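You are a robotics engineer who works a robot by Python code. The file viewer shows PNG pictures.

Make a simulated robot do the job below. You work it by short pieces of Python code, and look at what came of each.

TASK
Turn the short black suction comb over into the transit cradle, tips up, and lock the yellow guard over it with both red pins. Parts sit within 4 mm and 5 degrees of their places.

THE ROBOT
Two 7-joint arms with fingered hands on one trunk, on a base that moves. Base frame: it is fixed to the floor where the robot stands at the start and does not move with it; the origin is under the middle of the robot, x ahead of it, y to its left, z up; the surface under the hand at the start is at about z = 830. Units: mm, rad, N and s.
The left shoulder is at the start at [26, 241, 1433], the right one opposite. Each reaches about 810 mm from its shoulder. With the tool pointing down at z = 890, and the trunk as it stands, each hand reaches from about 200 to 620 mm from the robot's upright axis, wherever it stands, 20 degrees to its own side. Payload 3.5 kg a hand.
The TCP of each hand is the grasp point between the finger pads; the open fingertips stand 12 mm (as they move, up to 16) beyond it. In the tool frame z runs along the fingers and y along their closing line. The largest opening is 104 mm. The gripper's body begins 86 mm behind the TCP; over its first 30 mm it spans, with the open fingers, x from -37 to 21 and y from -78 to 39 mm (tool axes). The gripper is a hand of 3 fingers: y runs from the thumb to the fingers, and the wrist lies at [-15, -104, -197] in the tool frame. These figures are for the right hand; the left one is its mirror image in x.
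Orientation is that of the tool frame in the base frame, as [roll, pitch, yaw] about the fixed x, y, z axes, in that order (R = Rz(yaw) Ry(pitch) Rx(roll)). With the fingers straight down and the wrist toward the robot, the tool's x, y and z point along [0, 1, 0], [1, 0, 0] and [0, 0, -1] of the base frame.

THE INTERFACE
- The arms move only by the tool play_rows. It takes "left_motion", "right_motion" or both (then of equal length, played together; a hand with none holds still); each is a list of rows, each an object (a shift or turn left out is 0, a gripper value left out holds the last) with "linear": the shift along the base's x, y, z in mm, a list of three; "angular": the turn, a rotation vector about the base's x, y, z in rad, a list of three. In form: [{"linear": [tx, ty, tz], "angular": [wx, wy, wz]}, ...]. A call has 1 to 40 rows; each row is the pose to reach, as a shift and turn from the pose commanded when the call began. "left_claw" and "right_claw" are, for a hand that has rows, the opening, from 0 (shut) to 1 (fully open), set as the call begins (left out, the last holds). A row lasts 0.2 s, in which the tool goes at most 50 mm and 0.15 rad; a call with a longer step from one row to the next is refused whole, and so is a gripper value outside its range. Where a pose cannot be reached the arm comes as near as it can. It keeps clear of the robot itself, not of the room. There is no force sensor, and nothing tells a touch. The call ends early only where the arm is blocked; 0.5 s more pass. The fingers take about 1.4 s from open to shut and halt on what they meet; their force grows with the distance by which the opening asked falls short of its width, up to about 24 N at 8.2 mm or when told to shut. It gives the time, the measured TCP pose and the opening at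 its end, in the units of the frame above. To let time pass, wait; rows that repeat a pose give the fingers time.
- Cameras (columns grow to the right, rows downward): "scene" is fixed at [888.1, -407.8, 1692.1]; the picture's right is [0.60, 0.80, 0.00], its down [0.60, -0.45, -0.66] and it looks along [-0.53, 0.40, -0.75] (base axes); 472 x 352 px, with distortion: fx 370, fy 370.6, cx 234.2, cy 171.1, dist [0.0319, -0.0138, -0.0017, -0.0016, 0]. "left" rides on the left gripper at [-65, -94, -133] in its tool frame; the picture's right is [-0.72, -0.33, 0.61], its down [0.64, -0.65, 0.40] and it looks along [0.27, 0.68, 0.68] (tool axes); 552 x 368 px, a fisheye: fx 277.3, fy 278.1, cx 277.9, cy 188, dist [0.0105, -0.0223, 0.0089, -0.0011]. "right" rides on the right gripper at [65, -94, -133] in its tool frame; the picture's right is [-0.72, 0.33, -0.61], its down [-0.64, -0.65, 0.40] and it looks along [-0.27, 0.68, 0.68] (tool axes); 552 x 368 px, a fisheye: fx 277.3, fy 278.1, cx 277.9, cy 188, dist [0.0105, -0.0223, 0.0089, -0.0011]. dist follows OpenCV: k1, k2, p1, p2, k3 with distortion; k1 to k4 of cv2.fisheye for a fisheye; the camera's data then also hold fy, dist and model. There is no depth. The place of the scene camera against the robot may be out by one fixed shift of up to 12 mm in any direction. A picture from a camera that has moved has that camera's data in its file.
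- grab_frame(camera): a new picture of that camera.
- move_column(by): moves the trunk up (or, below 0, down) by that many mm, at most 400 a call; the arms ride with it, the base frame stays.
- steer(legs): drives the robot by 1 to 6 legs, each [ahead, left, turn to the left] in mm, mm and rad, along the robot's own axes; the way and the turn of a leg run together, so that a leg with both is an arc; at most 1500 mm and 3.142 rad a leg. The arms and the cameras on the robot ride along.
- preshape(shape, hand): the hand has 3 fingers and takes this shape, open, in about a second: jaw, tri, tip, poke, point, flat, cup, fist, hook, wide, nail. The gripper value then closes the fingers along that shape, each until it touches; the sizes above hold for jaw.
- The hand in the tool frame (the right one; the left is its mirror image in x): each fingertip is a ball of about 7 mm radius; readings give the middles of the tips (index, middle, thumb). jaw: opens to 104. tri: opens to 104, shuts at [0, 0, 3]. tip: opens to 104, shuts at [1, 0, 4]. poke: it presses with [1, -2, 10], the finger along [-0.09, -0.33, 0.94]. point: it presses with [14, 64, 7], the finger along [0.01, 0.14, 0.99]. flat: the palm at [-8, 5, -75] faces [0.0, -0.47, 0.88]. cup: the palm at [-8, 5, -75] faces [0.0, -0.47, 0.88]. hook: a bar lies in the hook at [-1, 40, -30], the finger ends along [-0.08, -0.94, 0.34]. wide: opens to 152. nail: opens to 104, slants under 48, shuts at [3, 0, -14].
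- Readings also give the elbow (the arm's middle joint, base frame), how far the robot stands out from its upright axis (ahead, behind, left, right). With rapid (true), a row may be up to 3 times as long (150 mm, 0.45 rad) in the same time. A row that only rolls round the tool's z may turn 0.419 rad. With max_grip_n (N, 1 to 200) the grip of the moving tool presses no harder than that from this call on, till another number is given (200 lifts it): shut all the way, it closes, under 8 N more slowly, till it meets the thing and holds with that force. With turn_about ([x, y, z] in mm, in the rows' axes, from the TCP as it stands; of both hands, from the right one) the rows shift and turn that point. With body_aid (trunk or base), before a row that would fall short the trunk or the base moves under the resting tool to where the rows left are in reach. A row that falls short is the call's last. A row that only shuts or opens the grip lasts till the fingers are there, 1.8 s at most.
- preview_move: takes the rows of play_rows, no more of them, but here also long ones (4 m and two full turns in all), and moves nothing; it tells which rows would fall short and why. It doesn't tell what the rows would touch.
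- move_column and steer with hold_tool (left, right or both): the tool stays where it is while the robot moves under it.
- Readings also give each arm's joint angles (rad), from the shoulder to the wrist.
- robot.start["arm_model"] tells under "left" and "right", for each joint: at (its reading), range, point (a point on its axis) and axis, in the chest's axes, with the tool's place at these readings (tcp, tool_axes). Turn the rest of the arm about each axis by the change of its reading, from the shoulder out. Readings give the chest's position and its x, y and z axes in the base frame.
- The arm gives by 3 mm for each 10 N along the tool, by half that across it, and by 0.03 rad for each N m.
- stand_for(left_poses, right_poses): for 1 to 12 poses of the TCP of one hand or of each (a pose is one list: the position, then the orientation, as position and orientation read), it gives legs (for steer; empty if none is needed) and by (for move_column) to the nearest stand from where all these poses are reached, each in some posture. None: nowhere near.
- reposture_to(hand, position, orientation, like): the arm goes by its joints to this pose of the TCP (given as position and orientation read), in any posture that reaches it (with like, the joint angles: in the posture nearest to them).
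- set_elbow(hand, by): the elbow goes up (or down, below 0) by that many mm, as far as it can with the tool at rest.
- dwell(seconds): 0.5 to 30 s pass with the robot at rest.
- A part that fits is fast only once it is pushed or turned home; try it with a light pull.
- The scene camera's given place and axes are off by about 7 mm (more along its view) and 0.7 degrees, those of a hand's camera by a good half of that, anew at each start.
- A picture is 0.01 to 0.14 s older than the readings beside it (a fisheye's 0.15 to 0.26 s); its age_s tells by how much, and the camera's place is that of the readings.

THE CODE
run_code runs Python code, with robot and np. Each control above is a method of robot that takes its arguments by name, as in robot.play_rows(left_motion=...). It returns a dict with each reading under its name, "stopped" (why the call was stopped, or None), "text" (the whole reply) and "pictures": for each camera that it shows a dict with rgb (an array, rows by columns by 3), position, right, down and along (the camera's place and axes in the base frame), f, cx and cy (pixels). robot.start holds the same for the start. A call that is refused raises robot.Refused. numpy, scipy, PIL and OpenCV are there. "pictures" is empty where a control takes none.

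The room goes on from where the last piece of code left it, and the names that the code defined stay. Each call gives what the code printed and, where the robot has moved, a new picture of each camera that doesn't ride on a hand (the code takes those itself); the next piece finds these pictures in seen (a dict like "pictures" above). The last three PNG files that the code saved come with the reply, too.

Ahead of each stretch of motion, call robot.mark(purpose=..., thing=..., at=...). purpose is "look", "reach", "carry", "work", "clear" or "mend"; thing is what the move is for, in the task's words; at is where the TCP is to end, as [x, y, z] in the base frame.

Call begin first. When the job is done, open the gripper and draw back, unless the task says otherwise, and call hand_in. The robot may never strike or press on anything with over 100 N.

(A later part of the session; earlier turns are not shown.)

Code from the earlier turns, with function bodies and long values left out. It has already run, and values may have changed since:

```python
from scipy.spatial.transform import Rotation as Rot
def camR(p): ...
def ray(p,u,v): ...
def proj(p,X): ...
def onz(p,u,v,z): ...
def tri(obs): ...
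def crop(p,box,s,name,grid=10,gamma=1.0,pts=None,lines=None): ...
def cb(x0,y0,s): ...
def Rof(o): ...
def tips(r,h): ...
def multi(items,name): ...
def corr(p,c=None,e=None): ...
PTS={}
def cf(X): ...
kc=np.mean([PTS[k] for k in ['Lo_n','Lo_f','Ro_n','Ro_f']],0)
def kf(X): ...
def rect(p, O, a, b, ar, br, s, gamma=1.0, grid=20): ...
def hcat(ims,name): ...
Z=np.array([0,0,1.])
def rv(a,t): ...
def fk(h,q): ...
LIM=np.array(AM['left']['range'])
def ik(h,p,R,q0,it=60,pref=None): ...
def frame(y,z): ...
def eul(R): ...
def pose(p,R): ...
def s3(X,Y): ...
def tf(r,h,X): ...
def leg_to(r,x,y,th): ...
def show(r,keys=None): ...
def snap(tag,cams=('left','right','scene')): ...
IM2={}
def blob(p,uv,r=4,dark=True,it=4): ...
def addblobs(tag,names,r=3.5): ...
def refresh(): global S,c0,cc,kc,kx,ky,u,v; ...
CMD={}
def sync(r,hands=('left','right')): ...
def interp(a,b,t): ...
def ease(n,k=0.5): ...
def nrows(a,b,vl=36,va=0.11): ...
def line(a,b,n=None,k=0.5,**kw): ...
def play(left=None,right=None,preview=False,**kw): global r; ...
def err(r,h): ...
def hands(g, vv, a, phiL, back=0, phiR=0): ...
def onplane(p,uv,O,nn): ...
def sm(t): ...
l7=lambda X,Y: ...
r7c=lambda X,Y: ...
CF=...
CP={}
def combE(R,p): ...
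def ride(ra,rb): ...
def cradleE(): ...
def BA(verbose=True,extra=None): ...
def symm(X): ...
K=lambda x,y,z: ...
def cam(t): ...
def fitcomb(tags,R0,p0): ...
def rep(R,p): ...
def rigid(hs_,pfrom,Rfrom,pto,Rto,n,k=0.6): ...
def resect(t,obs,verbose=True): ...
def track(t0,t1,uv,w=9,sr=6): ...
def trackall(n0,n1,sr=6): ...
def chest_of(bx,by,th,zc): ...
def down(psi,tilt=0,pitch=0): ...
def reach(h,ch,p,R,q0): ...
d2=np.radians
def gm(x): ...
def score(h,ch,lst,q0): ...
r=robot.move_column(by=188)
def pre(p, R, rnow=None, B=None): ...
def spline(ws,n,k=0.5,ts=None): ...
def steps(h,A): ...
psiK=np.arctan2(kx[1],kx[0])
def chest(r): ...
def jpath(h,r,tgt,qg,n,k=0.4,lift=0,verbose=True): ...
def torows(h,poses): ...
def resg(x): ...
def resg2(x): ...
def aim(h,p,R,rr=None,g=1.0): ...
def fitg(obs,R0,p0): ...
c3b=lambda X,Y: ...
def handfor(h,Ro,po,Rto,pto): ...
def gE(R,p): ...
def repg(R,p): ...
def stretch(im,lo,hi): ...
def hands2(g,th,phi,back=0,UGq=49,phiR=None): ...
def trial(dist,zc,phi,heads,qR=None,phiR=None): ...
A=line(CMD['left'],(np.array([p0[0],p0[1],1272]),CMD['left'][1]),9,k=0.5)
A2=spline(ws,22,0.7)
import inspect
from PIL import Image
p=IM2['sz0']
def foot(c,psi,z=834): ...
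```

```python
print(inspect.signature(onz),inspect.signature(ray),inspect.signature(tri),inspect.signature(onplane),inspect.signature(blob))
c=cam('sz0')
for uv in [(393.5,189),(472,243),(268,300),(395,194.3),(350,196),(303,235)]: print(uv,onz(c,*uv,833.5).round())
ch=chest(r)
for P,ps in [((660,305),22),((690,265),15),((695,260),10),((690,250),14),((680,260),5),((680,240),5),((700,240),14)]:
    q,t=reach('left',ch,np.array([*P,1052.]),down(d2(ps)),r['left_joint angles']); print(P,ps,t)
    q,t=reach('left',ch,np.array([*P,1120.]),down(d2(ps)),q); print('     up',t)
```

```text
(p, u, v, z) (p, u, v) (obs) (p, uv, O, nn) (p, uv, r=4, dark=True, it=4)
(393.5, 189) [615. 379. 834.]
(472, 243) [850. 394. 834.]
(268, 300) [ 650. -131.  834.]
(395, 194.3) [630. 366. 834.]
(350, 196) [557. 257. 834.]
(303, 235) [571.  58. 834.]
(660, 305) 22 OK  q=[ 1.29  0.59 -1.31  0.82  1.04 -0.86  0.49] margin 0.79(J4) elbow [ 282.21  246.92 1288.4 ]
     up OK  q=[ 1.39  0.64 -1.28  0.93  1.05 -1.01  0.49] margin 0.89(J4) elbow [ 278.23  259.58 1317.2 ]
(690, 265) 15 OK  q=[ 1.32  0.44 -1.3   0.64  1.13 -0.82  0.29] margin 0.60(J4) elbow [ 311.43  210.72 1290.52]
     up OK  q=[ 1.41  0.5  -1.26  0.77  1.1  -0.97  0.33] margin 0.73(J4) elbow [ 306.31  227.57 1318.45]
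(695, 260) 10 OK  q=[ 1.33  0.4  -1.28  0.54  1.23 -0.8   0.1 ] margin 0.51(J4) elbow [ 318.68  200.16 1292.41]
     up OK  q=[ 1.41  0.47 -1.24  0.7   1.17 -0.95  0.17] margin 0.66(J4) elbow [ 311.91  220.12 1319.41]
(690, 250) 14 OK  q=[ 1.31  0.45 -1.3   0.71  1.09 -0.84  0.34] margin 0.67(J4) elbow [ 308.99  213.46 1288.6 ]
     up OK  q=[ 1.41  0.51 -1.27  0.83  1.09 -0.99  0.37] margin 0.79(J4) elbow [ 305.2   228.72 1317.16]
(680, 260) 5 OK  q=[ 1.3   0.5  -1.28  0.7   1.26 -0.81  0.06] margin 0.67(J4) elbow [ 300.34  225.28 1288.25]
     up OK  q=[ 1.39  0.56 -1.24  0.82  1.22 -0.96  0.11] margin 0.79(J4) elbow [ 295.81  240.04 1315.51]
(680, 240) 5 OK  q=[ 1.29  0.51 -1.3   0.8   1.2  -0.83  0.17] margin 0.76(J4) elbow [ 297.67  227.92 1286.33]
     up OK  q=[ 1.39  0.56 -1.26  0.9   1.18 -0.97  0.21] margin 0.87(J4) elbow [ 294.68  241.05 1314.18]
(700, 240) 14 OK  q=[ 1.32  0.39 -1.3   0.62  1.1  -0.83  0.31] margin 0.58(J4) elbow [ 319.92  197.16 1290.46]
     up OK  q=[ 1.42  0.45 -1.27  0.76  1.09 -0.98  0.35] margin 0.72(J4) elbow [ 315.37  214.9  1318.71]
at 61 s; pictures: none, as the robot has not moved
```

```python
def armpts(h,ch,q):
    p,R,pts,_=fk(h,q); W=ch[0]+pts@ch[1].T; p=ch[0]+ch[1]@p; R=ch[1]@R
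    camo=np.array([-65 if h=='left' else 65,-94,-133.])
    S=[(x,55) for x in np.linspace(W[3],W[5],10)]+[(x,42) for x in np.linspace(W[5],p+R@np.array([0,-15,-90]),6)]+[(p+R@camo,28)]+[(x,60) for x in np.linspace(W[1],W[3],8)]
    return S,W
def dbox(x,c,psi,hx,hy,z0,z1):
    l=rv(Z,-psi)@(x-np.array([c[0],c[1],0])); d=np.array([max(abs(l[0])-hx,0),max(abs(l[1])-hy,0),max(l[2]-z1,z0-l[2],0)]); return np.linalg.norm(d)
def dguard(S,c,psi): return min(min(dbox(x,c,psi,45,82,834,1018),dbox(x,c,psi,7,49,1018,1058))-rad for x,rad in S)
qL=np.array([0.1,0.4,-0.31,2.14,0.83,-0.83,0.84])
cands=[((660,305),22),((680,265),6),((700,280),6),((720,285),6),((690,290),0)]
for th,hd,z,bk in [(14.4,13,950,45),(14.4,13,950,0),(14.4,13,995,0),(0,13,995,0),(-20,13,995,0),(-32,0,995,0),(-45,-12,995,0),(-60,-12,995,0),(-75.6,-12,995,0),(-75.6,-12,941,0),(-75.6,-12,941,40)]:
    b=K(0,0,0)-434*np.array([np.cos(d2(hd)),np.sin(d2(hd)),0]); ch=chest_of(b[0],b[1],d2(hd),1230)
    a,c=hands2(K(0,0,z),d2(th),d2(27),back=bk,phiR=d2(30))
    qL,t1=reach('left',ch,*a,qL); S,W=armpts('left',ch,qL)
    print(th,hd,z,t1[:70],'wr',W[5].round(),'el',W[3].round(),[round(dguard(S,c_,d2(p_))) for c_,p_ in cands])
```

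```text
14.4 13 950 OK  q=[ 0.09  0.51 -0.22  2.19  0.97 -0.84  0.84] margin 0.32(J4) elbo wr [ 343.  146. 1047.] el [ 82. 203. 961.] [199, 177, 202, 221, 194]
14.4 13 950 OK  q=[ 0.1   0.4  -0.32  2.14  0.83 -0.82  0.85] margin 0.37(J4) elbo wr [ 353.  107. 1026.] el [ 92. 172. 946.] [217, 191, 216, 235, 211]
14.4 13 995 OK  q=[ 0.17  0.4  -0.29  2.25  0.8  -0.96  0.97] margin 0.26(J4) elbo wr [ 353.  107. 1071.] el [111. 175. 948.] [218, 191, 216, 235, 212]
0 13 995 OK  q=[ 0.37  0.51 -0.37  2.03  1.22 -0.95  0.69] margin 0.49(J4) elbo wr [ 407.  140. 1071.] el [155. 215. 974.] [189, 163, 188, 206, 183]
-20 13 995 OK  q=[ 0.65  0.46 -0.48  1.65  1.62 -1.17  0.28] margin 0.84(J6) elbo wr [ 492.  162. 1071.] el [ 227.  215. 1002.] [117, 106, 127, 147, 113]
-32 0 995 OK  q=[ 0.64  0.47 -0.48  1.67  1.61 -1.15  0.3 ] margin 0.85(J4) elbo wr [ 546.  160. 1071.] el [ 300.  274. 1001.] [72, 58, 79, 98, 67]
-45 -12 995 OK  q=[ 0.65  0.46 -0.48  1.65  1.63 -1.17  0.28] margin 0.84(J6) elbo wr [ 601.  146. 1071.] el [ 383.  307. 1002.] [42, 20, 40, 56, 37]
-60 -12 995 OK  q=[ 0.89  0.38 -0.63  1.3   1.82 -1.36  0.01] margin 0.65(J6) elbo wr [ 660.  115. 1071.] el [ 430.  270. 1036.] [32, 9, 29, 42, 28]
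-75.6 -12 995 OK  q=[ 1.15  0.22 -0.84  0.82  1.99 -1.59 -0.29] margin 0.42(J6) elbo wr [ 710.   67. 1071.] el [ 469.  209. 1088.] [57, 33, 49, 61, 52]
-75.6 -12 941 OK  q=[ 1.14  0.14 -0.86  0.58  1.96 -1.6  -0.49] margin 0.41(J6) elbo wr [ 710.   67. 1017.] el [ 464.  184. 1083.] [54, 22, 42, 55, 48]
-75.6 -12 941 BAD q=[ 1.36 -0.03 -0.73  0.03  1.81 -1.76 -0.72] margin 0.00(J4) elbo wr [ 732.   81. 1041.] el [ 478.  131. 1148.] [73, 45, 57, 62, 70]
at 61 s; pictures: none, as the robot has not moved
```

```python
PG=np.array([700,280.]); psG=d2(14)
top=(np.array([CMD['left'][0][0],CMD['left'][0][1],1272.]),CMD['left'][1])
A=line(CMD['left'],top,10,k=0.6)
RGp=down(psG)
ws=[top,(np.array([508,10,1273.]),RGp),(np.array([560,130,1262.]),RGp),(np.array([660,245,1195.]),RGp),(np.array([698,278,1115.]),RGp),(np.array([*PG,1064.]),RGp)]
A2=spline(ws,22,k=0.6)
print(steps('left',A+A2))
for a in A2: print(a[0].round(),end=' ')
th0=psiK; gz=950; DZ=132
pL,pR=hands2(K(0,0,gz+DZ),th0,d2(27),back=45,phiR=d2(30))
print(pL[0],pR[0])
qR3=np.array([1.0,0.41,-0.87,1.23,2.02,-1.77,-2.8])
B=jpath('right',r,pR,qR3,32,k=0.4,lift=0)
print(steps('right',B))
```

```text
(np.float64(33.83630498900749), np.float64(0.005908065145553451))
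[ 511.  -77. 1272.] [ 509.  -63. 1273.] [ 507.  -44. 1273.] [ 506.  -23. 1273.] [ 507.    0. 1273.] [ 511.   26. 1273.] [ 519.   53. 1272.] [ 531.   81. 1270.] [ 546.  109. 1266.] [ 564.  136. 1261.] [ 584.  163. 1253.] [ 604.  188. 1243.] [ 625.  210. 1229.] [ 644.  229. 1213.] [ 661.  246. 1194.] [ 676.  259. 1172.] [ 687.  269. 1150.] [ 695.  276. 1129.] [ 699.  279. 1108.] [ 700.  280. 1091.] [ 700.  280. 1076.] [ 700.  280. 1064.] [ 489.35   -5.19 1102.43] [ 533.29 -176.71 1104.5 ]
right OK  q=[ 1.03  0.4  -0.9   1.03  2.06 -1.88 -2.89] margin 0.11(J7) elbow [ 439.7  -460.43 1221.85]
   [ 564. -276.  970.] z [ 0.61  0.16 -0.77] wrist [ 386. -375. 1064.] elbow [ 322. -618. 1187.]
   [ 603. -318.  951.] z [ 0.62 -0.14 -0.78] wrist [ 418. -366. 1067.] elbow [ 333. -606. 1183.]
   [ 628. -363.  933.] z [ 0.52 -0.44 -0.73] wrist [ 455. -356. 1074.] elbow [ 347. -591. 1181.]
   [ 633. -399.  919.] z [ 0.39 -0.65 -0.65] wrist [ 494. -346. 1087.] elbow [ 362. -574. 1180.]
   [ 622. -411.  913.] z [ 0.3  -0.74 -0.6 ] wrist [ 534. -337. 1105.] elbow [ 377. -555. 1182.]
   [ 604. -396.  915.] z [ 0.28 -0.68 -0.68] wrist [ 572. -329. 1126.] elbow [ 392. -535. 1186.]
   [ 585. -354.  928.] z [ 0.27 -0.45 -0.85] wrist [ 604. -323. 1149.] elbow [ 406. -516. 1193.]
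   [ 567. -297.  958.] z [ 0.17 -0.06 -0.98] wrist [ 631. -318. 1171.] elbow [ 419. -497. 1201.]
   [ 550. -240. 1006.] z [ 0.02  0.37 -0.93] wrist [ 652. -314. 1191.] elbow [ 428. -481. 1209.]
   [ 538. -196. 1065.] z [-0.13  0.71 -0.7 ] wrist [ 667. -311. 1208.] elbow [ 436. -468. 1217.]
(np.float64(25.97382608491455), np.float64(0.18880997065124772))
at 61 s; pictures: none, as the robot has not moved
```

```python
def resample(h,P,n,k=0.3,start=None):
    B=[start or CMD[h]]+P
    d=[max(np.linalg.norm(b[0]-a[0])/45,np.linalg.norm(Rot.from_matrix(b[1]@a[1].T).as_rotvec())/0.135,1e-6) for a,b in zip(B,B[1:])]
    s=np.r_[0,np.cumsum(d)]/sum(d); out=[]
    for t in ease(n,k):
        t=min(t,1); i=min(np.searchsorted(s,t,side='right')-1,len(B)-2); out.append(interp(B[i],B[i+1],(t-s[i])/(s[i+1]-s[i])))
    return out
def handpts(h,p,R,op=152):
    sx=1 if h=='right' else -1; w=op/2+7
    L=[([6,w,-4],12),([-11,w,-4],12),([0,-w,-6],12),([0,0.6*w+15,-45],22),([0,-0.6*w-20,-50],22),([-8,-5,-95],40),([-10,-50,-140],42),([-15,-104,-197],52),([65,-94,-133],28)]
    return [(p+R@(np.array(x,float)*[sx,1,1]),rad) for x,rad in L]
def dcomb(S,psi=None,z0=831,z1=1027,hx=66,hy=66): return min(dbox(x,kc,psiK if psi is None else psi,hx,hy,z0,z1)-rad for x,rad in S)
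Bf=jpath('right',r,pR,qR3,80,k=0.0,lift=55,verbose=False)
B=resample('right',Bf,40,k=0.25)
A2=spline(ws[:-1]+[(np.array([*PG,1051.5]),RGp)],30,k=0.95)
AL=A+A2
print(steps('right',B),steps('left',AL))
for i in range(1,40,2):
    S=handpts('right',*B[i],op=70); g=AL[i][0]
    dg=min(dbox(x,g,psG,45,82,g[2]-220,g[2]-35)-rad for x,rad in S)
    print(i,B[i][0].round(),'comb',round(dcomb(S)),'guard',round(dg),'zmin',round(min(x[2]-rad for x,rad in S)),'xmax',round(max(x[0]+rad for x,rad in S)),'| L',g.round())
o=play(AL,B,preview=True)
```

```text
(np.float64(19.250499782801523), np.float64(0.13582078853295276)) (np.float64(29.17261019353288), np.float64(0.005077491352444609))
1 [ 552. -267.  983.] comb 83 guard 68 zmin 949 xmax 593 | L [ 513.  -89. 1092.]
3 [ 581. -292.  979.] comb 103 guard 89 zmin 949 xmax 622 | L [ 513.  -89. 1140.]
5 [ 605. -320.  975.] comb 111 guard 105 zmin 950 xmax 647 | L [ 513.  -89. 1196.]
7 [ 622. -348.  972.] comb 122 guard 119 zmin 955 xmax 666 | L [ 513.  -89. 1243.]
9 [ 631. -374.  970.] comb 137 guard 123 zmin 957 xmax 677 | L [ 513.  -89. 1272.]
11 [ 633. -395.  968.] comb 152 guard 123 zmin 945 xmax 680 | L [ 512.  -81. 1272.]
13 [ 630. -408.  967.] comb 157 guard 139 zmin 935 xmax 673 | L [ 509.  -62. 1273.]
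15 [ 622. -411.  967.] comb 158 guard 167 zmin 928 xmax 659 | L [ 507.  -33. 1273.]
17 [ 613. -406.  968.] comb 154 guard 205 zmin 926 xmax 640 | L [ 507.    6. 1273.]
19 [ 603. -393.  969.] comb 144 guard 247 zmin 928 xmax 626 | L [ 518.   50. 1272.]
21 [ 593. -374.  971.] comb 132 guard 289 zmin 935 xmax 643 | L [ 540.   98. 1268.]
23 [ 584. -350.  975.] comb 121 guard 323 zmin 944 xmax 658 | L [ 571.  145. 1258.]
25 [ 575. -324.  981.] comb 111 guard 355 zmin 958 xmax 671 | L [ 606.  189. 1242.]
27 [ 567. -297.  991.] comb 94 guard 385 zmin 976 xmax 682 | L [ 640.  225. 1217.]
29 [ 559. -271. 1005.] comb 76 guard 409 zmin 993 xmax 693 | L [ 669.  253. 1183.]
31 [ 552. -246. 1021.] comb 56 guard 424 zmin 1012 xmax 701 | L [ 690.  271. 1144.]
33 [ 546. -224. 1040.] comb 45 guard 414 zmin 1031 xmax 709 | L [ 699.  279. 1108.]
35 [ 541. -205. 1061.] comb 48 guard 395 zmin 1051 xmax 716 | L [ 701.  280. 1078.]
37 [ 537. -189. 1083.] comb 55 guard 381 zmin 1070 xmax 721 | L [ 700.  280. 1059.]
39 [ 533. -177. 1104.] comb 68 guard 374 zmin 1087 xmax 727 | L [ 700.  280. 1052.]
every row is in reach
left fingertips at the last pose, as now bent (base frame): [[711.0, 278.0, 1049.0], [708.0, 294.0, 1049.0], [686.0, 277.0, 1049.0]]
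right fingertips at the last pose, as now bent (base frame): [[494.0, -187.0, 1099.0], [492.0, -178.0, 1113.0], [574.0, -164.0, 1104.0]]
at 61 s; pictures: scene
```

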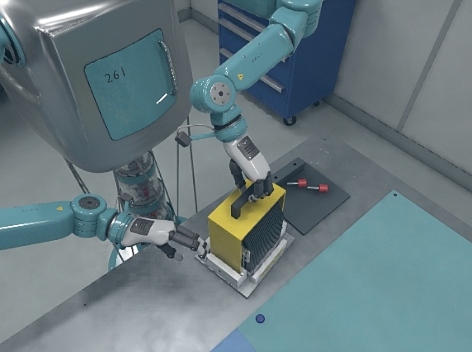

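```python
robot.mark(purpose="mend",thing="yellow guard (set aside so the short comb can be turned a quarter turn)",at=[700,280,1052])
play(AL,B); show(r); print(err(r,'left'),err(r,'right'))
snap('a1')
Image.fromarray(IM2['la1']['rgb']).resize((1104,736),Image.LANCZOS).save('l.png')
Image.fromarray(IM2['ra1']['rgb']).resize((1104,736),Image.LANCZOS).save('r.png')
Image.fromarray(IM2['sa1']['rgb']).resize((1416,1056),Image.LANCZOS).save('s.png')
```

```text
stopped: None
  clock 70.0
  left_position [699.7, 280.4, 1053.5]
  left_orientation [3.139, -0.001, 1.818]
  left_grip_width 9.4
  left_joint angles [1.375, 0.316, -1.361, 0.316, 1.358, -0.757, 0.021]
  left_elbow [334.1, 177.4, 1301.8]
  right_position [535.3, -176.2, 1105.6]
  right_orientation [3.131, 1.047, -1.331]
  right_grip_width 68.2
  right_joint angles [1.115, 0.452, -1.101, 1.025, 2.217, -1.796, -2.944]
  right_elbow [449.5, -471.1, 1240.2]
  robot x, y, heading [90.4, -194.5, 0.229]
  chest position [102.9, -190.3, 1363.8]
(array([-0.3,  0.4,  2. ]), array([ 1.6 , -2.27,  2.86])) (array([2.01, 0.51, 1.1 ]), array([-1.48,  5.09, -1.81]))
at 70 s; pictures: scene, l.png, r.png, s.png
```

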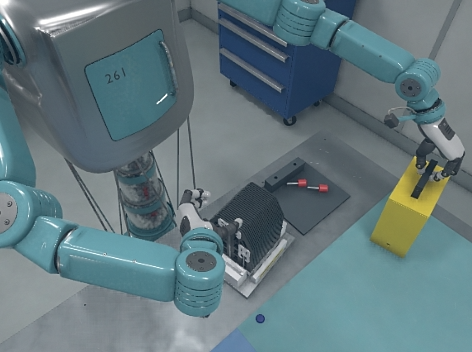

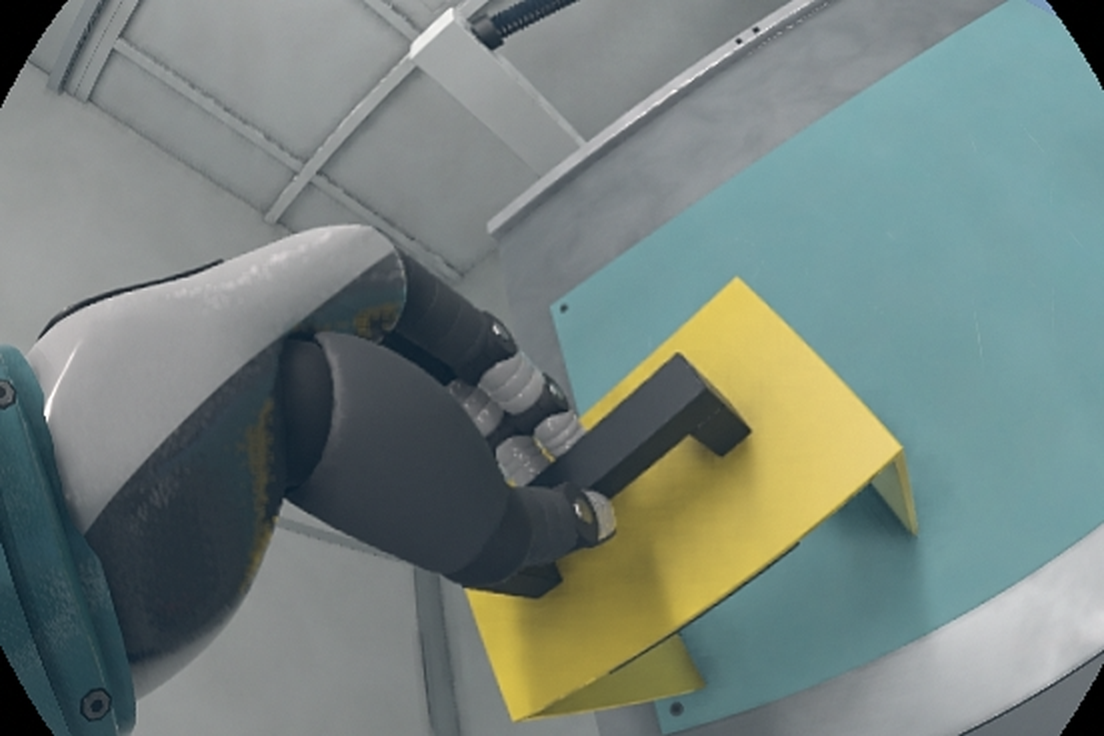

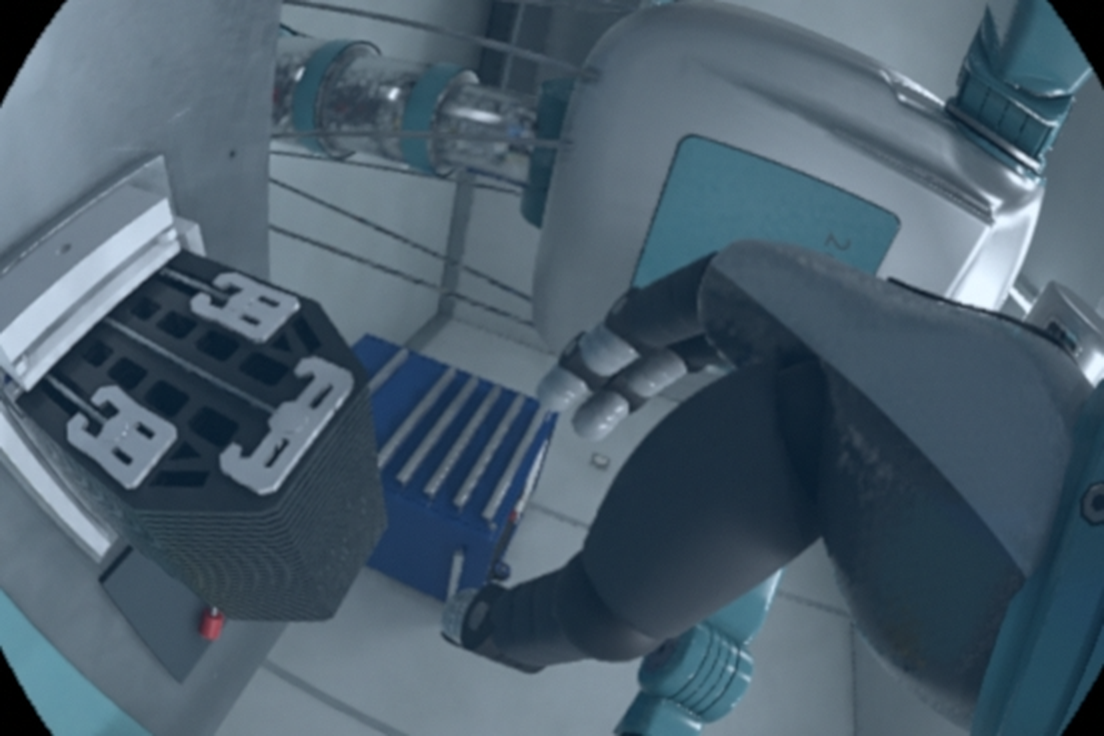

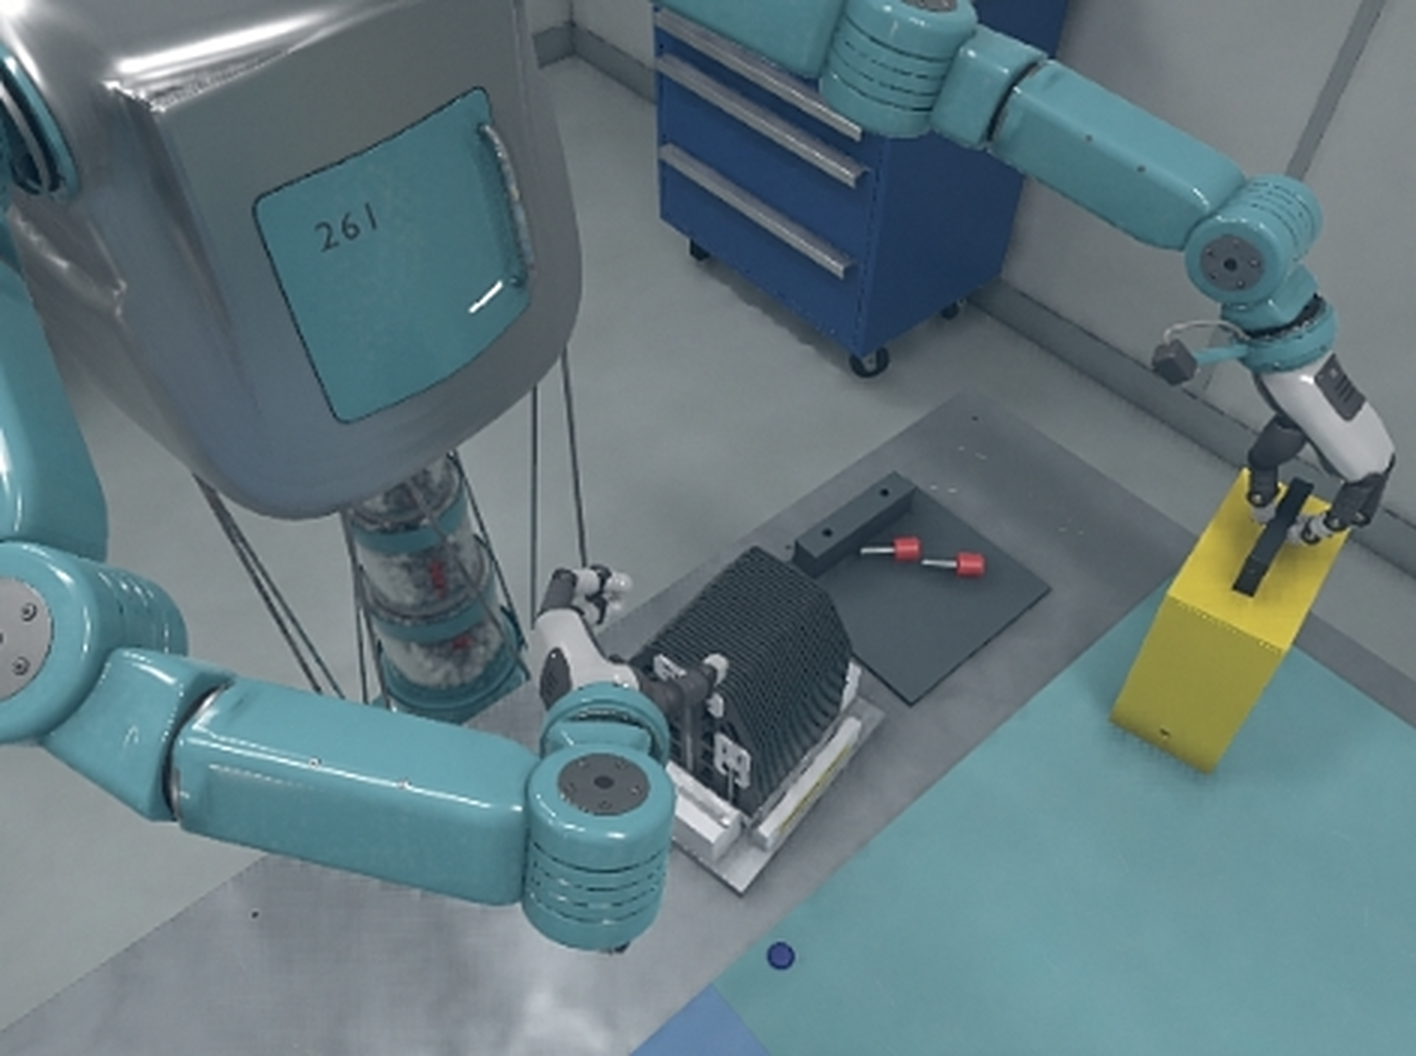

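```python
GP=(np.array(r['left_position']),Rof(r['left_orientation']))
c0=CMD['left']
w0=(c0[0]+[0,0,3],c0[1])
Rm=interp(w0,pL,0.45)[1]
ws=[w0,(c0[0]+[-8,-6,40],c0[1]),(np.array([610,150,1135.]),Rm),pL]
AL=[(c0[0]+[0,0,1.5],c0[1]),w0]+spline(ws,17,k=0.6)
print(steps('left',AL))
for a in AL:
    S=handpts('left',*a); print(a[0].round(),round(dguard(S,PG,psG)),round(dcomb(S)))
o=play(AL,[CMD['right']]*len(AL),preview=True)
```

```text
(np.float64(34.89815573146372), np.float64(0.09581691433297729))
[ 700.  280. 1053.] 42 240
[ 700.  280. 1054.] 44 241
[ 698.  279. 1066.] 51 247
[ 695.  277. 1082.] 63 254
[ 690.  271. 1098.] 66 264
[ 682.  261. 1113.] 67 260
[ 671.  244. 1125.] 67 248
[ 656.  222. 1133.] 66 230
[ 639.  195. 1136.] 67 208
[ 620.  165. 1136.] 72 185
[ 601.  137. 1134.] 88 164
[ 582.  110. 1130.] 108 146
[ 563.   85. 1126.] 120 129
[ 546.   64. 1121.] 134 115
[ 531.   44. 1116.] 150 102
[ 517.   28. 1112.] 166 91
[ 506.   14. 1108.] 180 82
[ 496.    3. 1105.] 191 72
[ 489.   -5. 1102.] 198 64
every row is in reach
left fingertips at the last pose, as now bent (base frame): [[501.0, -8.0, 1106.0], [499.0, -1.0, 1092.0], [476.0, -12.0, 1102.0]]
right fingertips at the last pose, as now bent (base frame): [[494.0, -187.0, 1099.0], [492.0, -178.0, 1113.0], [574.0, -164.0, 1104.0]]
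at 70 s; pictures: scene
```

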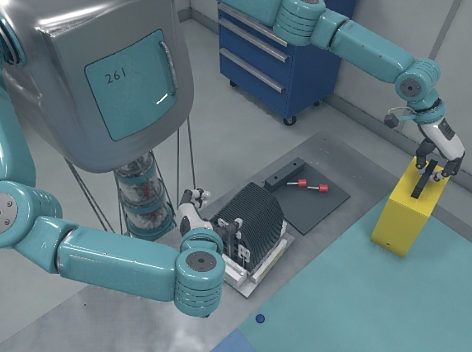

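```python
robot.mark(purpose="mend",thing="short black suction comb (regrasp to give it a quarter turn)",at=[489,-5,970])
AL=[(c0[0]+[0,0,1.0],c0[1])]+AL
play(AL,[CMD['right']]*len(AL),left_claw=1.0,right_claw=1.0); show(r); print(err(r,'left'),err(r,'right'))
snap('a2')
Image.fromarray(IM2['la2']['rgb']).resize((1104,736),Image.LANCZOS).save('l.png')
Image.fromarray(IM2['sa2']['rgb']).resize((1416,1056),Image.LANCZOS).save('s.png')
```

```text
stopped: None
  clock 76.5
  left_position [489.6, -4.9, 1102.9]
  left_orientation [3.14, 1.093, 1.815]
  left_grip_width 152.1
  left_joint angles [0.653, 1.03, -1.091, 2.075, 0.623, -0.29, 1.67]
  left_elbow [121.9, 311.4, 1224.0]
  right_position [534.8, -176.3, 1105.4]
  right_orientation [3.131, 1.047, -1.331]
  right_grip_width 151.7
  right_joint angles [1.131, 0.463, -1.138, 1.031, 2.244, -1.78, -2.95]
  right_elbow [447.9, -471.0, 1241.6]
  robot x, y, heading [90.4, -194.5, 0.229]
  chest position [102.3, -191.7, 1361.8]
(array([0.25, 0.29, 0.47]), array([ 6.54,  0.9 , -5.16])) (array([1.51, 0.41, 0.9 ]), array([-1.48,  5.09, -1.81]))
at 77 s; pictures: scene, l.png, s.png
```

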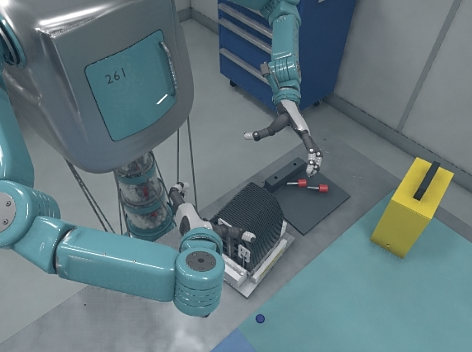

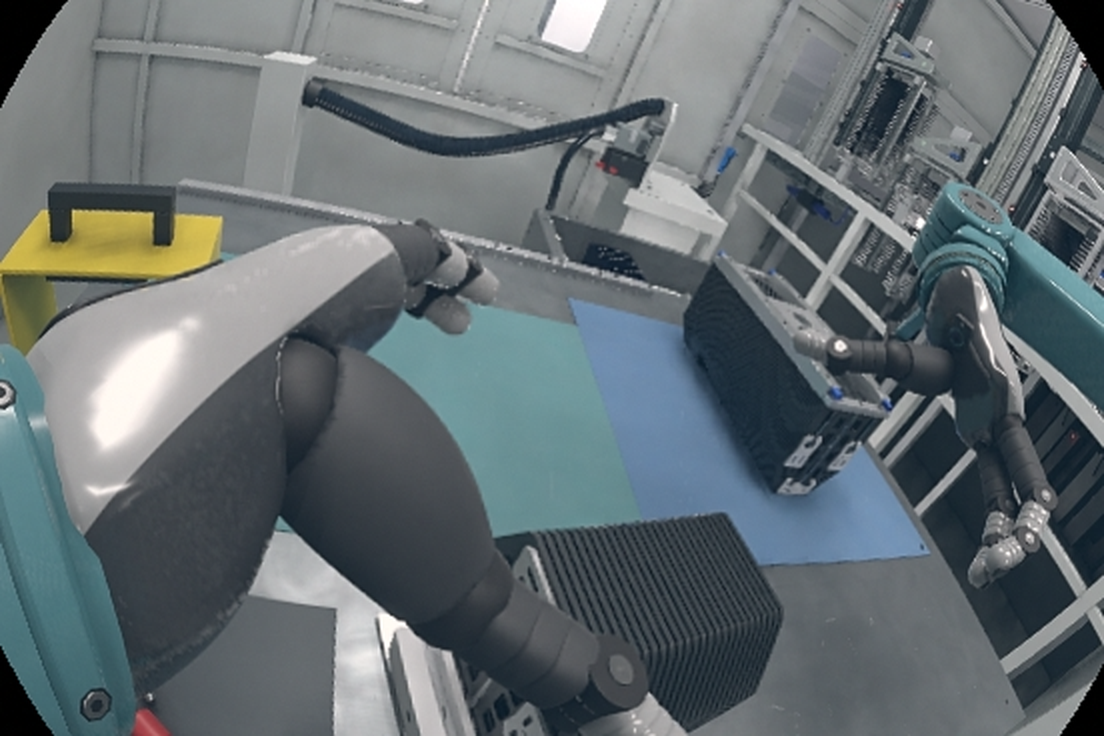

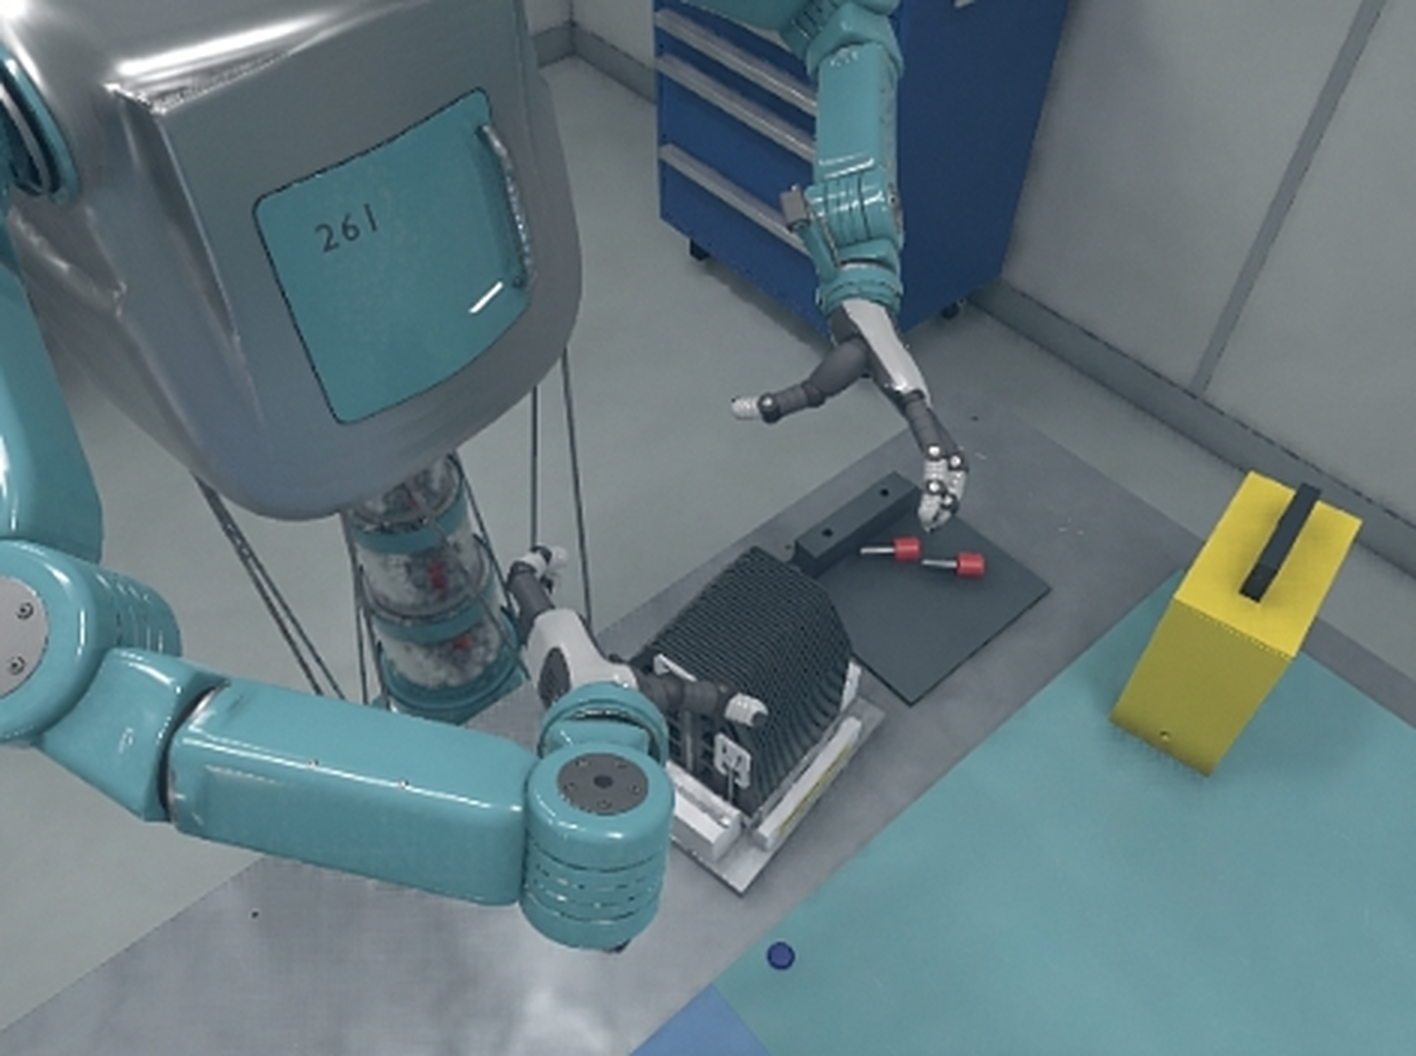

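```python
r=robot.move_column(by=-132); show(r)
for h in ('left','right'): print(h,kf(np.array(r[h+'_position'])).round(1),err(r,h))
snap('a3')
Image.fromarray(IM2['la3']['rgb']).resize((1104,736),Image.LANCZOS).save('l.png')
Image.fromarray(IM2['ra3']['rgb']).resize((1104,736),Image.LANCZOS).save('r.png')
```

```text
stopped: None
  clock 78.7
  left_position [488.8, -5.6, 973.2]
  left_orientation [-3.134, 1.098, 1.823]
  left_grip_width 152.1
  left_joint angles [0.365, 0.944, -0.7, 2.164, 0.815, -0.436, 1.335]
  left_elbow [108.2, 298.2, 1052.0]
  right_position [534.3, -177.8, 975.1]
  right_orientation [3.134, 1.047, -1.328]
  right_grip_width 151.7
  right_joint angles [0.894, 0.333, -0.534, 1.222, 1.838, -2.011, -2.724]
  right_elbow [436.2, -449.1, 1045.8]
  robot x, y, heading [90.4, -194.5, 0.229]
  chest position [125.9, -185.7, 1233.1]
left [ -0.6  88.8 973.2] (array([  -0.55,   -0.41, -129.23]), array([ 0.65,  3.73, -5.34]))
right [  0.7 -89.3 975.1] (array([   1.01,   -1.09, -129.4 ]), array([-1.12,  3.63, -1.41]))
at 79 s; pictures: scene, l.png, r.png
```

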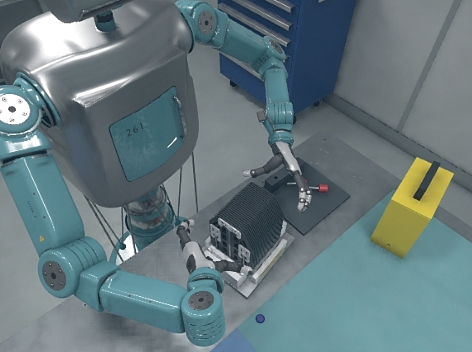

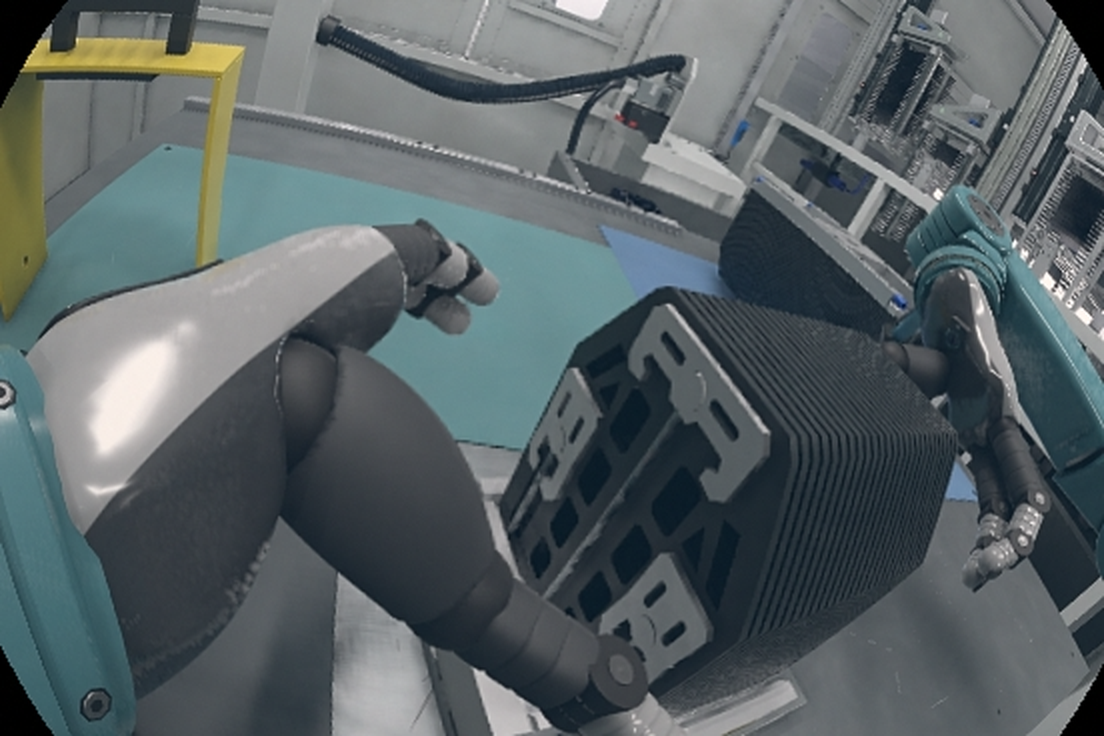

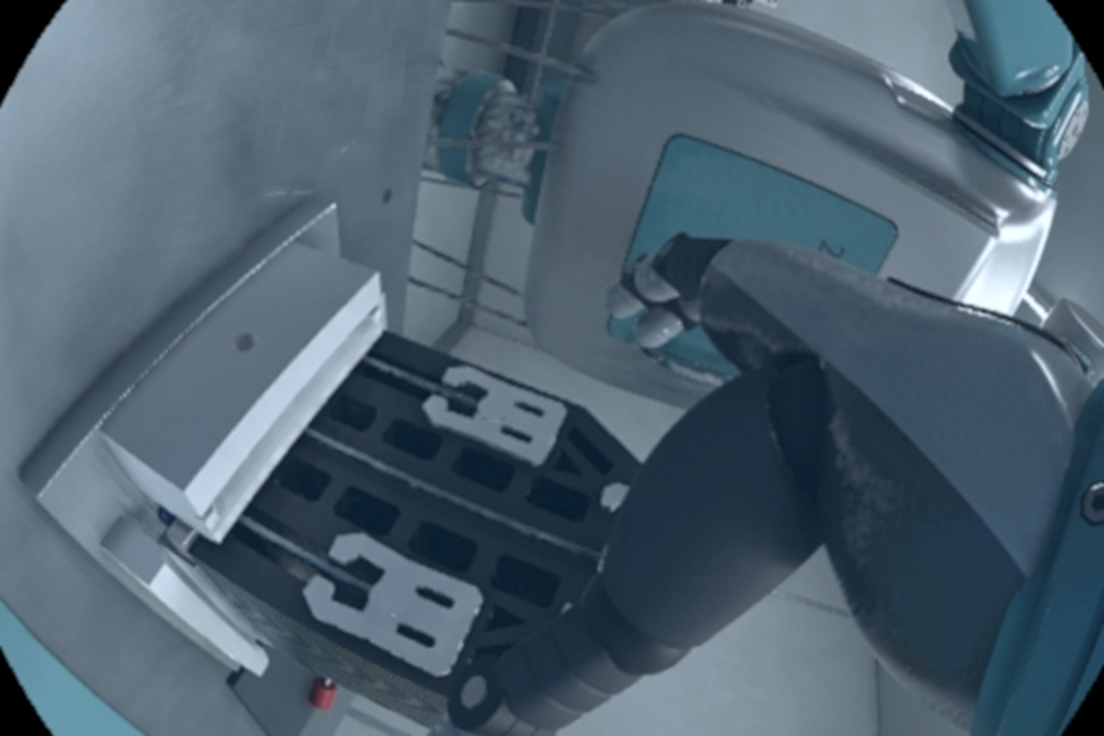

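```python
sync(r)
phL,phR=d2(27),d2(30)
def H2(g,th,UG=49,back=0): return hands2(g,th,phL,back=back,UGq=UG,phiR=phR)
gL,gR=H2(K(0,0,950),psiK,49.5)
AL=line(CMD['left'],gL,6,k=0.8); AR=line(CMD['right'],gR,6,k=0.8)
up=[H2(K(0,0,z),psiK,48) for z in (965,985,1005)]
tn=[H2(K(0,0,1005),d2(t),48) for t in np.linspace(10,-30,9)]
o=play(AL+[a for a,b in up+tn],AR+[b for a,b in up+tn],preview=True)
print(LIM)
```

```text
every row is in reach
left fingertips at the last pose, as now bent (base frame): [[612.0, -82.0, 1016.0], [616.0, -77.0, 1000.0], [469.0, 3.0, 1010.0]]
right fingertips at the last pose, as now bent (base frame): [[408.0, -104.0, 1005.0], [412.0, -96.0, 1020.0], [553.0, -186.0, 1011.0]]
[[-1.15  2.97]
 [-0.4   2.57]
 [-2.57  2.57]
 [ 0.03  2.51]
 [-2.86  2.86]
 [-2.01  2.01]
 [-3.    3.  ]]
at 79 s; pictures: scene
```

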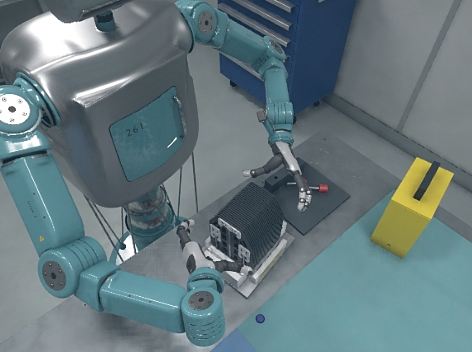

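```python
robot.mark(purpose="mend",thing="short black suction comb (regrasp to give it a quarter turn)",at=[float(x) for x in gL[0].round()])
play(AL,AR); show(r)
for h in ('left','right'): print(h,kf(np.array(r[h+'_position'])).round(1),err(r,h)); print([kf(x).round(1) for x in tips(r,h)])
snap('a4')
Image.fromarray(IM2['la4']['rgb']).resize((1104,736),Image.LANCZOS).save('l.png')
Image.fromarray(IM2['ra4']['rgb']).resize((1104,736),Image.LANCZOS).save('r.png')
```

```text
stopped: None
  clock 80.2
  left_position [500.2, -43.2, 947.7]
  left_orientation [3.135, 1.091, 1.82]
  left_grip_width 152.1
  left_joint angles [0.332, 0.766, -0.712, 2.117, 0.648, -0.508, 1.347]
  left_elbow [120.5, 258.3, 1009.3]
  right_position [524.9, -137.3, 947.4]
  right_orientation [3.131, 1.047, -1.331]
  right_grip_width 151.7
  right_joint angles [0.927, 0.304, -0.707, 1.157, 1.869, -1.871, -2.793]
  right_elbow [441.5, -431.7, 1044.9]
  robot x, y, heading [90.4, -194.5, 0.229]
  chest position [126.8, -184.6, 1231.6]
left [  1.1  49.6 947.7] (array([ 1.03,  0.34, -2.3 ]), array([ 9.04, -0.81,  4.29]))
[array([ 83. ,  60.8, 960.4]), array([ 84.2,  67. , 944.6]), array([-83.1,  62. , 954.4])]
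right [  1.7 -47.7 947.4] (array([ 1.16,  2.15, -2.6 ]), array([-1.48,  5.09, -1.81]))
[array([-80.2, -62.6, 949.5]), array([-81.2, -53. , 963.9]), array([ 85.7, -60.9, 954.5])]
at 80 s; pictures: scene, l.png, r.png
```

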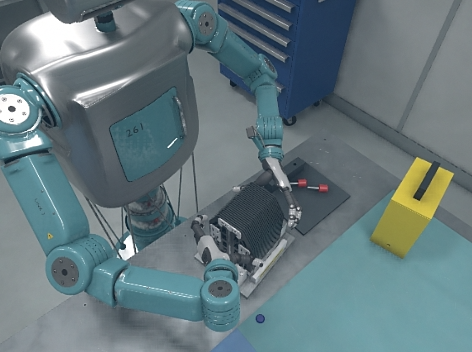

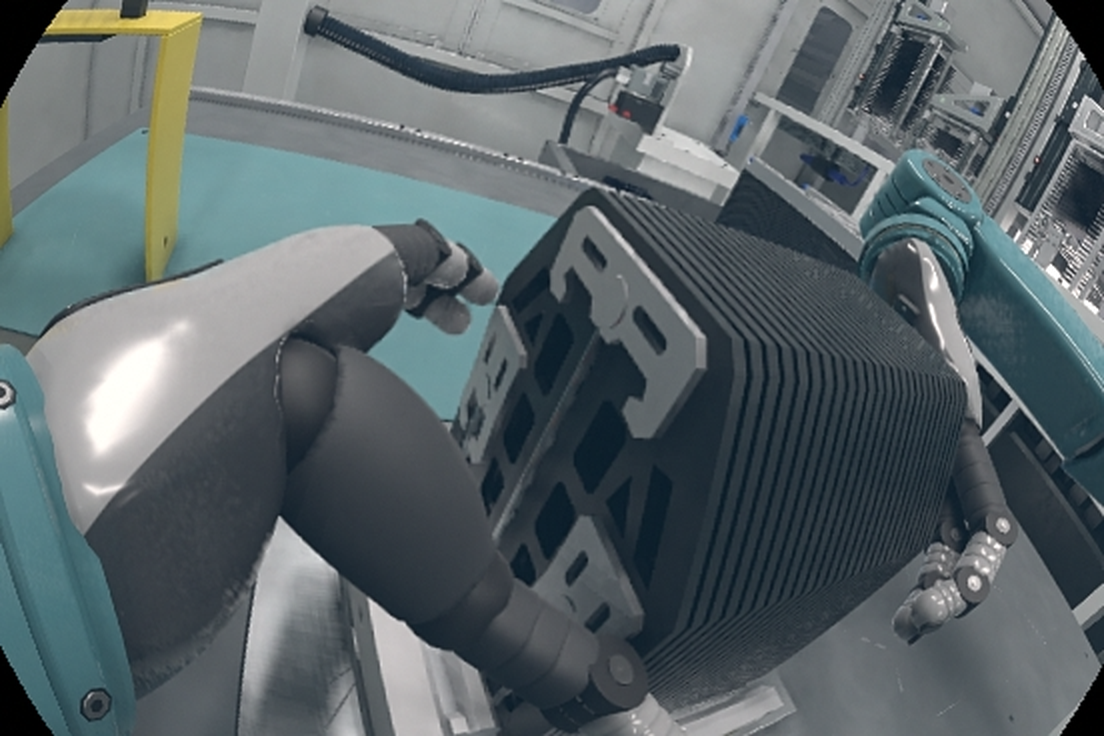

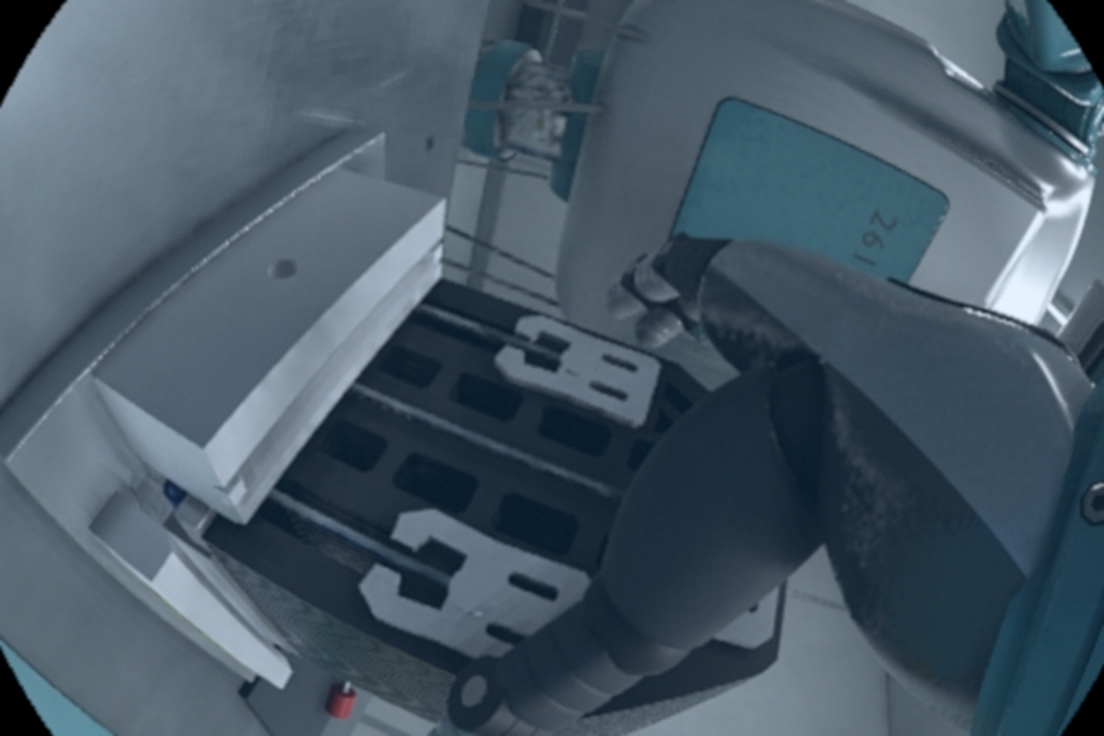

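```python
sync(r)
gL,gR=H2(K(0,0,948),psiK,48.3)
play(line(CMD['left'],gL,2)+[gL]*3,line(CMD['right'],gR,2)+[gR]*3,left_claw=0.62,right_claw=0.62); show(r)
for h in ('left','right'): print(h,kf(np.array(r[h+'_position'])).round(1),err(r,h)); print([kf(x).round(1) for x in tips(r,h)])
snap('a5')
Image.fromarray(IM2['la5']['rgb']).resize((1104,736),Image.LANCZOS).save('l.png')
Image.fromarray(IM2['ra5']['rgb']).resize((1104,736),Image.LANCZOS).save('r.png')
print(CP); print({k:list(v.keys()) for k,v in CF.items()})
```

```text
stopped: None
  clock 81.7
  left_position [500.1, -42.1, 950.9]
  left_orientation [3.134, 1.107, 1.825]
  left_grip_width 127.0
  left_joint angles [0.323, 0.763, -0.703, 2.115, 0.644, -0.497, 1.353]
  left_elbow [115.9, 258.3, 1010.0]
  right_position [522.6, -142.0, 948.7]
  right_orientation [-3.133, 1.051, -1.312]
  right_grip_width 120.2
  right_joint angles [0.915, 0.319, -0.7, 1.19, 1.873, -1.869, -2.787]
  right_elbow [438.4, -438.9, 1045.2]
  robot x, y, heading [90.5, -194.5, 0.229]
  chest position [127.0, -184.5, 1231.7]
left [  1.3  50.7 950.9] (array([0.63, 2.61, 2.9 ]), array([-6.35, -5.17, 10.2 ]))
[array([ 71.3,  51.9, 957.8]), array([ 68.2,  56. , 940.7]), array([-74.6,  55.7, 953.3])]
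right [ -1.7 -51.7 948.7] (array([-0.84, -3.72,  0.7 ]), array([ 4.76, -3.19,  0.57]))
[array([-67.9, -55.7, 944.3]), array([-67.1, -46.4, 957.8]), array([ 69.9, -55. , 950.2])]
{'Lbn': array([-54.4,  63.5,  -5.6]), 'Lbf': array([54.4, 63.5, -5.6]), 'Lrail': array([-61.5,  64. , -20. ]), 'Lclip': array([-31.3,  64. , -63.5]), 'Lclip2': array([-46. ,  64. , -63.7]), 'Lwin': array([-17,  62, -41]), 'Lwin2': array([ 17,  62, -41]), 'Rbn': array([-54.4, -63.5,  -5.6]), 'Rbf': array([ 54.4, -63.5,  -5.6]), 'Rclip': array([-31.3, -64. , -63.5]), 'Rclip2': array([-53.5, -64. , -64. ]), 'Rclip3': array([ 29.8, -64. , -64. ]), 'Rwin': array([-17, -62, -41]), 'Rwin2': array([ 17, -62, -41]), 'Lbar': array([-64. ,  49.5,   0. ]), 'Lbar2': array([-64. , -49.5,   0. ])}
{'Lbn': ['l3', 'l4', 'l7', 'l8', 'l9'], 'Lbf': ['l3', 'l4', 'l7', 'l8', 'l9'], 'Lrail': ['l3', 'l4', 'l7', 'l8', 'l9'], 'Lclip': ['l3', 'l4', 'l7', 'l8', 'l9'], 'Lclip2': ['l3', 'l4', 'l7', 'l8', 'l9'], 'Lwin': ['l3', 'l4', 'l7', 'l8', 'l9'], 'Lwin2': ['l3', 'l4', 'l7', 'l8', 'l9'], 'Rbn': ['r3', 'r4', 'r7', 'r8', 'r9'], 'Rbf': ['r3', 'r4', 'r7', 'r8', 'r9'], 'Rclip': ['r3', 'r4', 'r7', 'r8', 'r9'], 'Rclip2': ['r3', 'r4', 'r7', 'r8', 'r9'], 'Rclip3': ['r3', 'r4', 'r7', 'r8', 'r9'], 'Rwin': ['r3', 'r4', 'r7', 'r8', 'r9'], 'Rwin2': ['r3', 'r4', 'r7', 'r8', 'r9'], 'Lbar': ['l8'], 'Lbar2': ['l8']}
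at 82 s; pictures: scene, l.png, r.png
```

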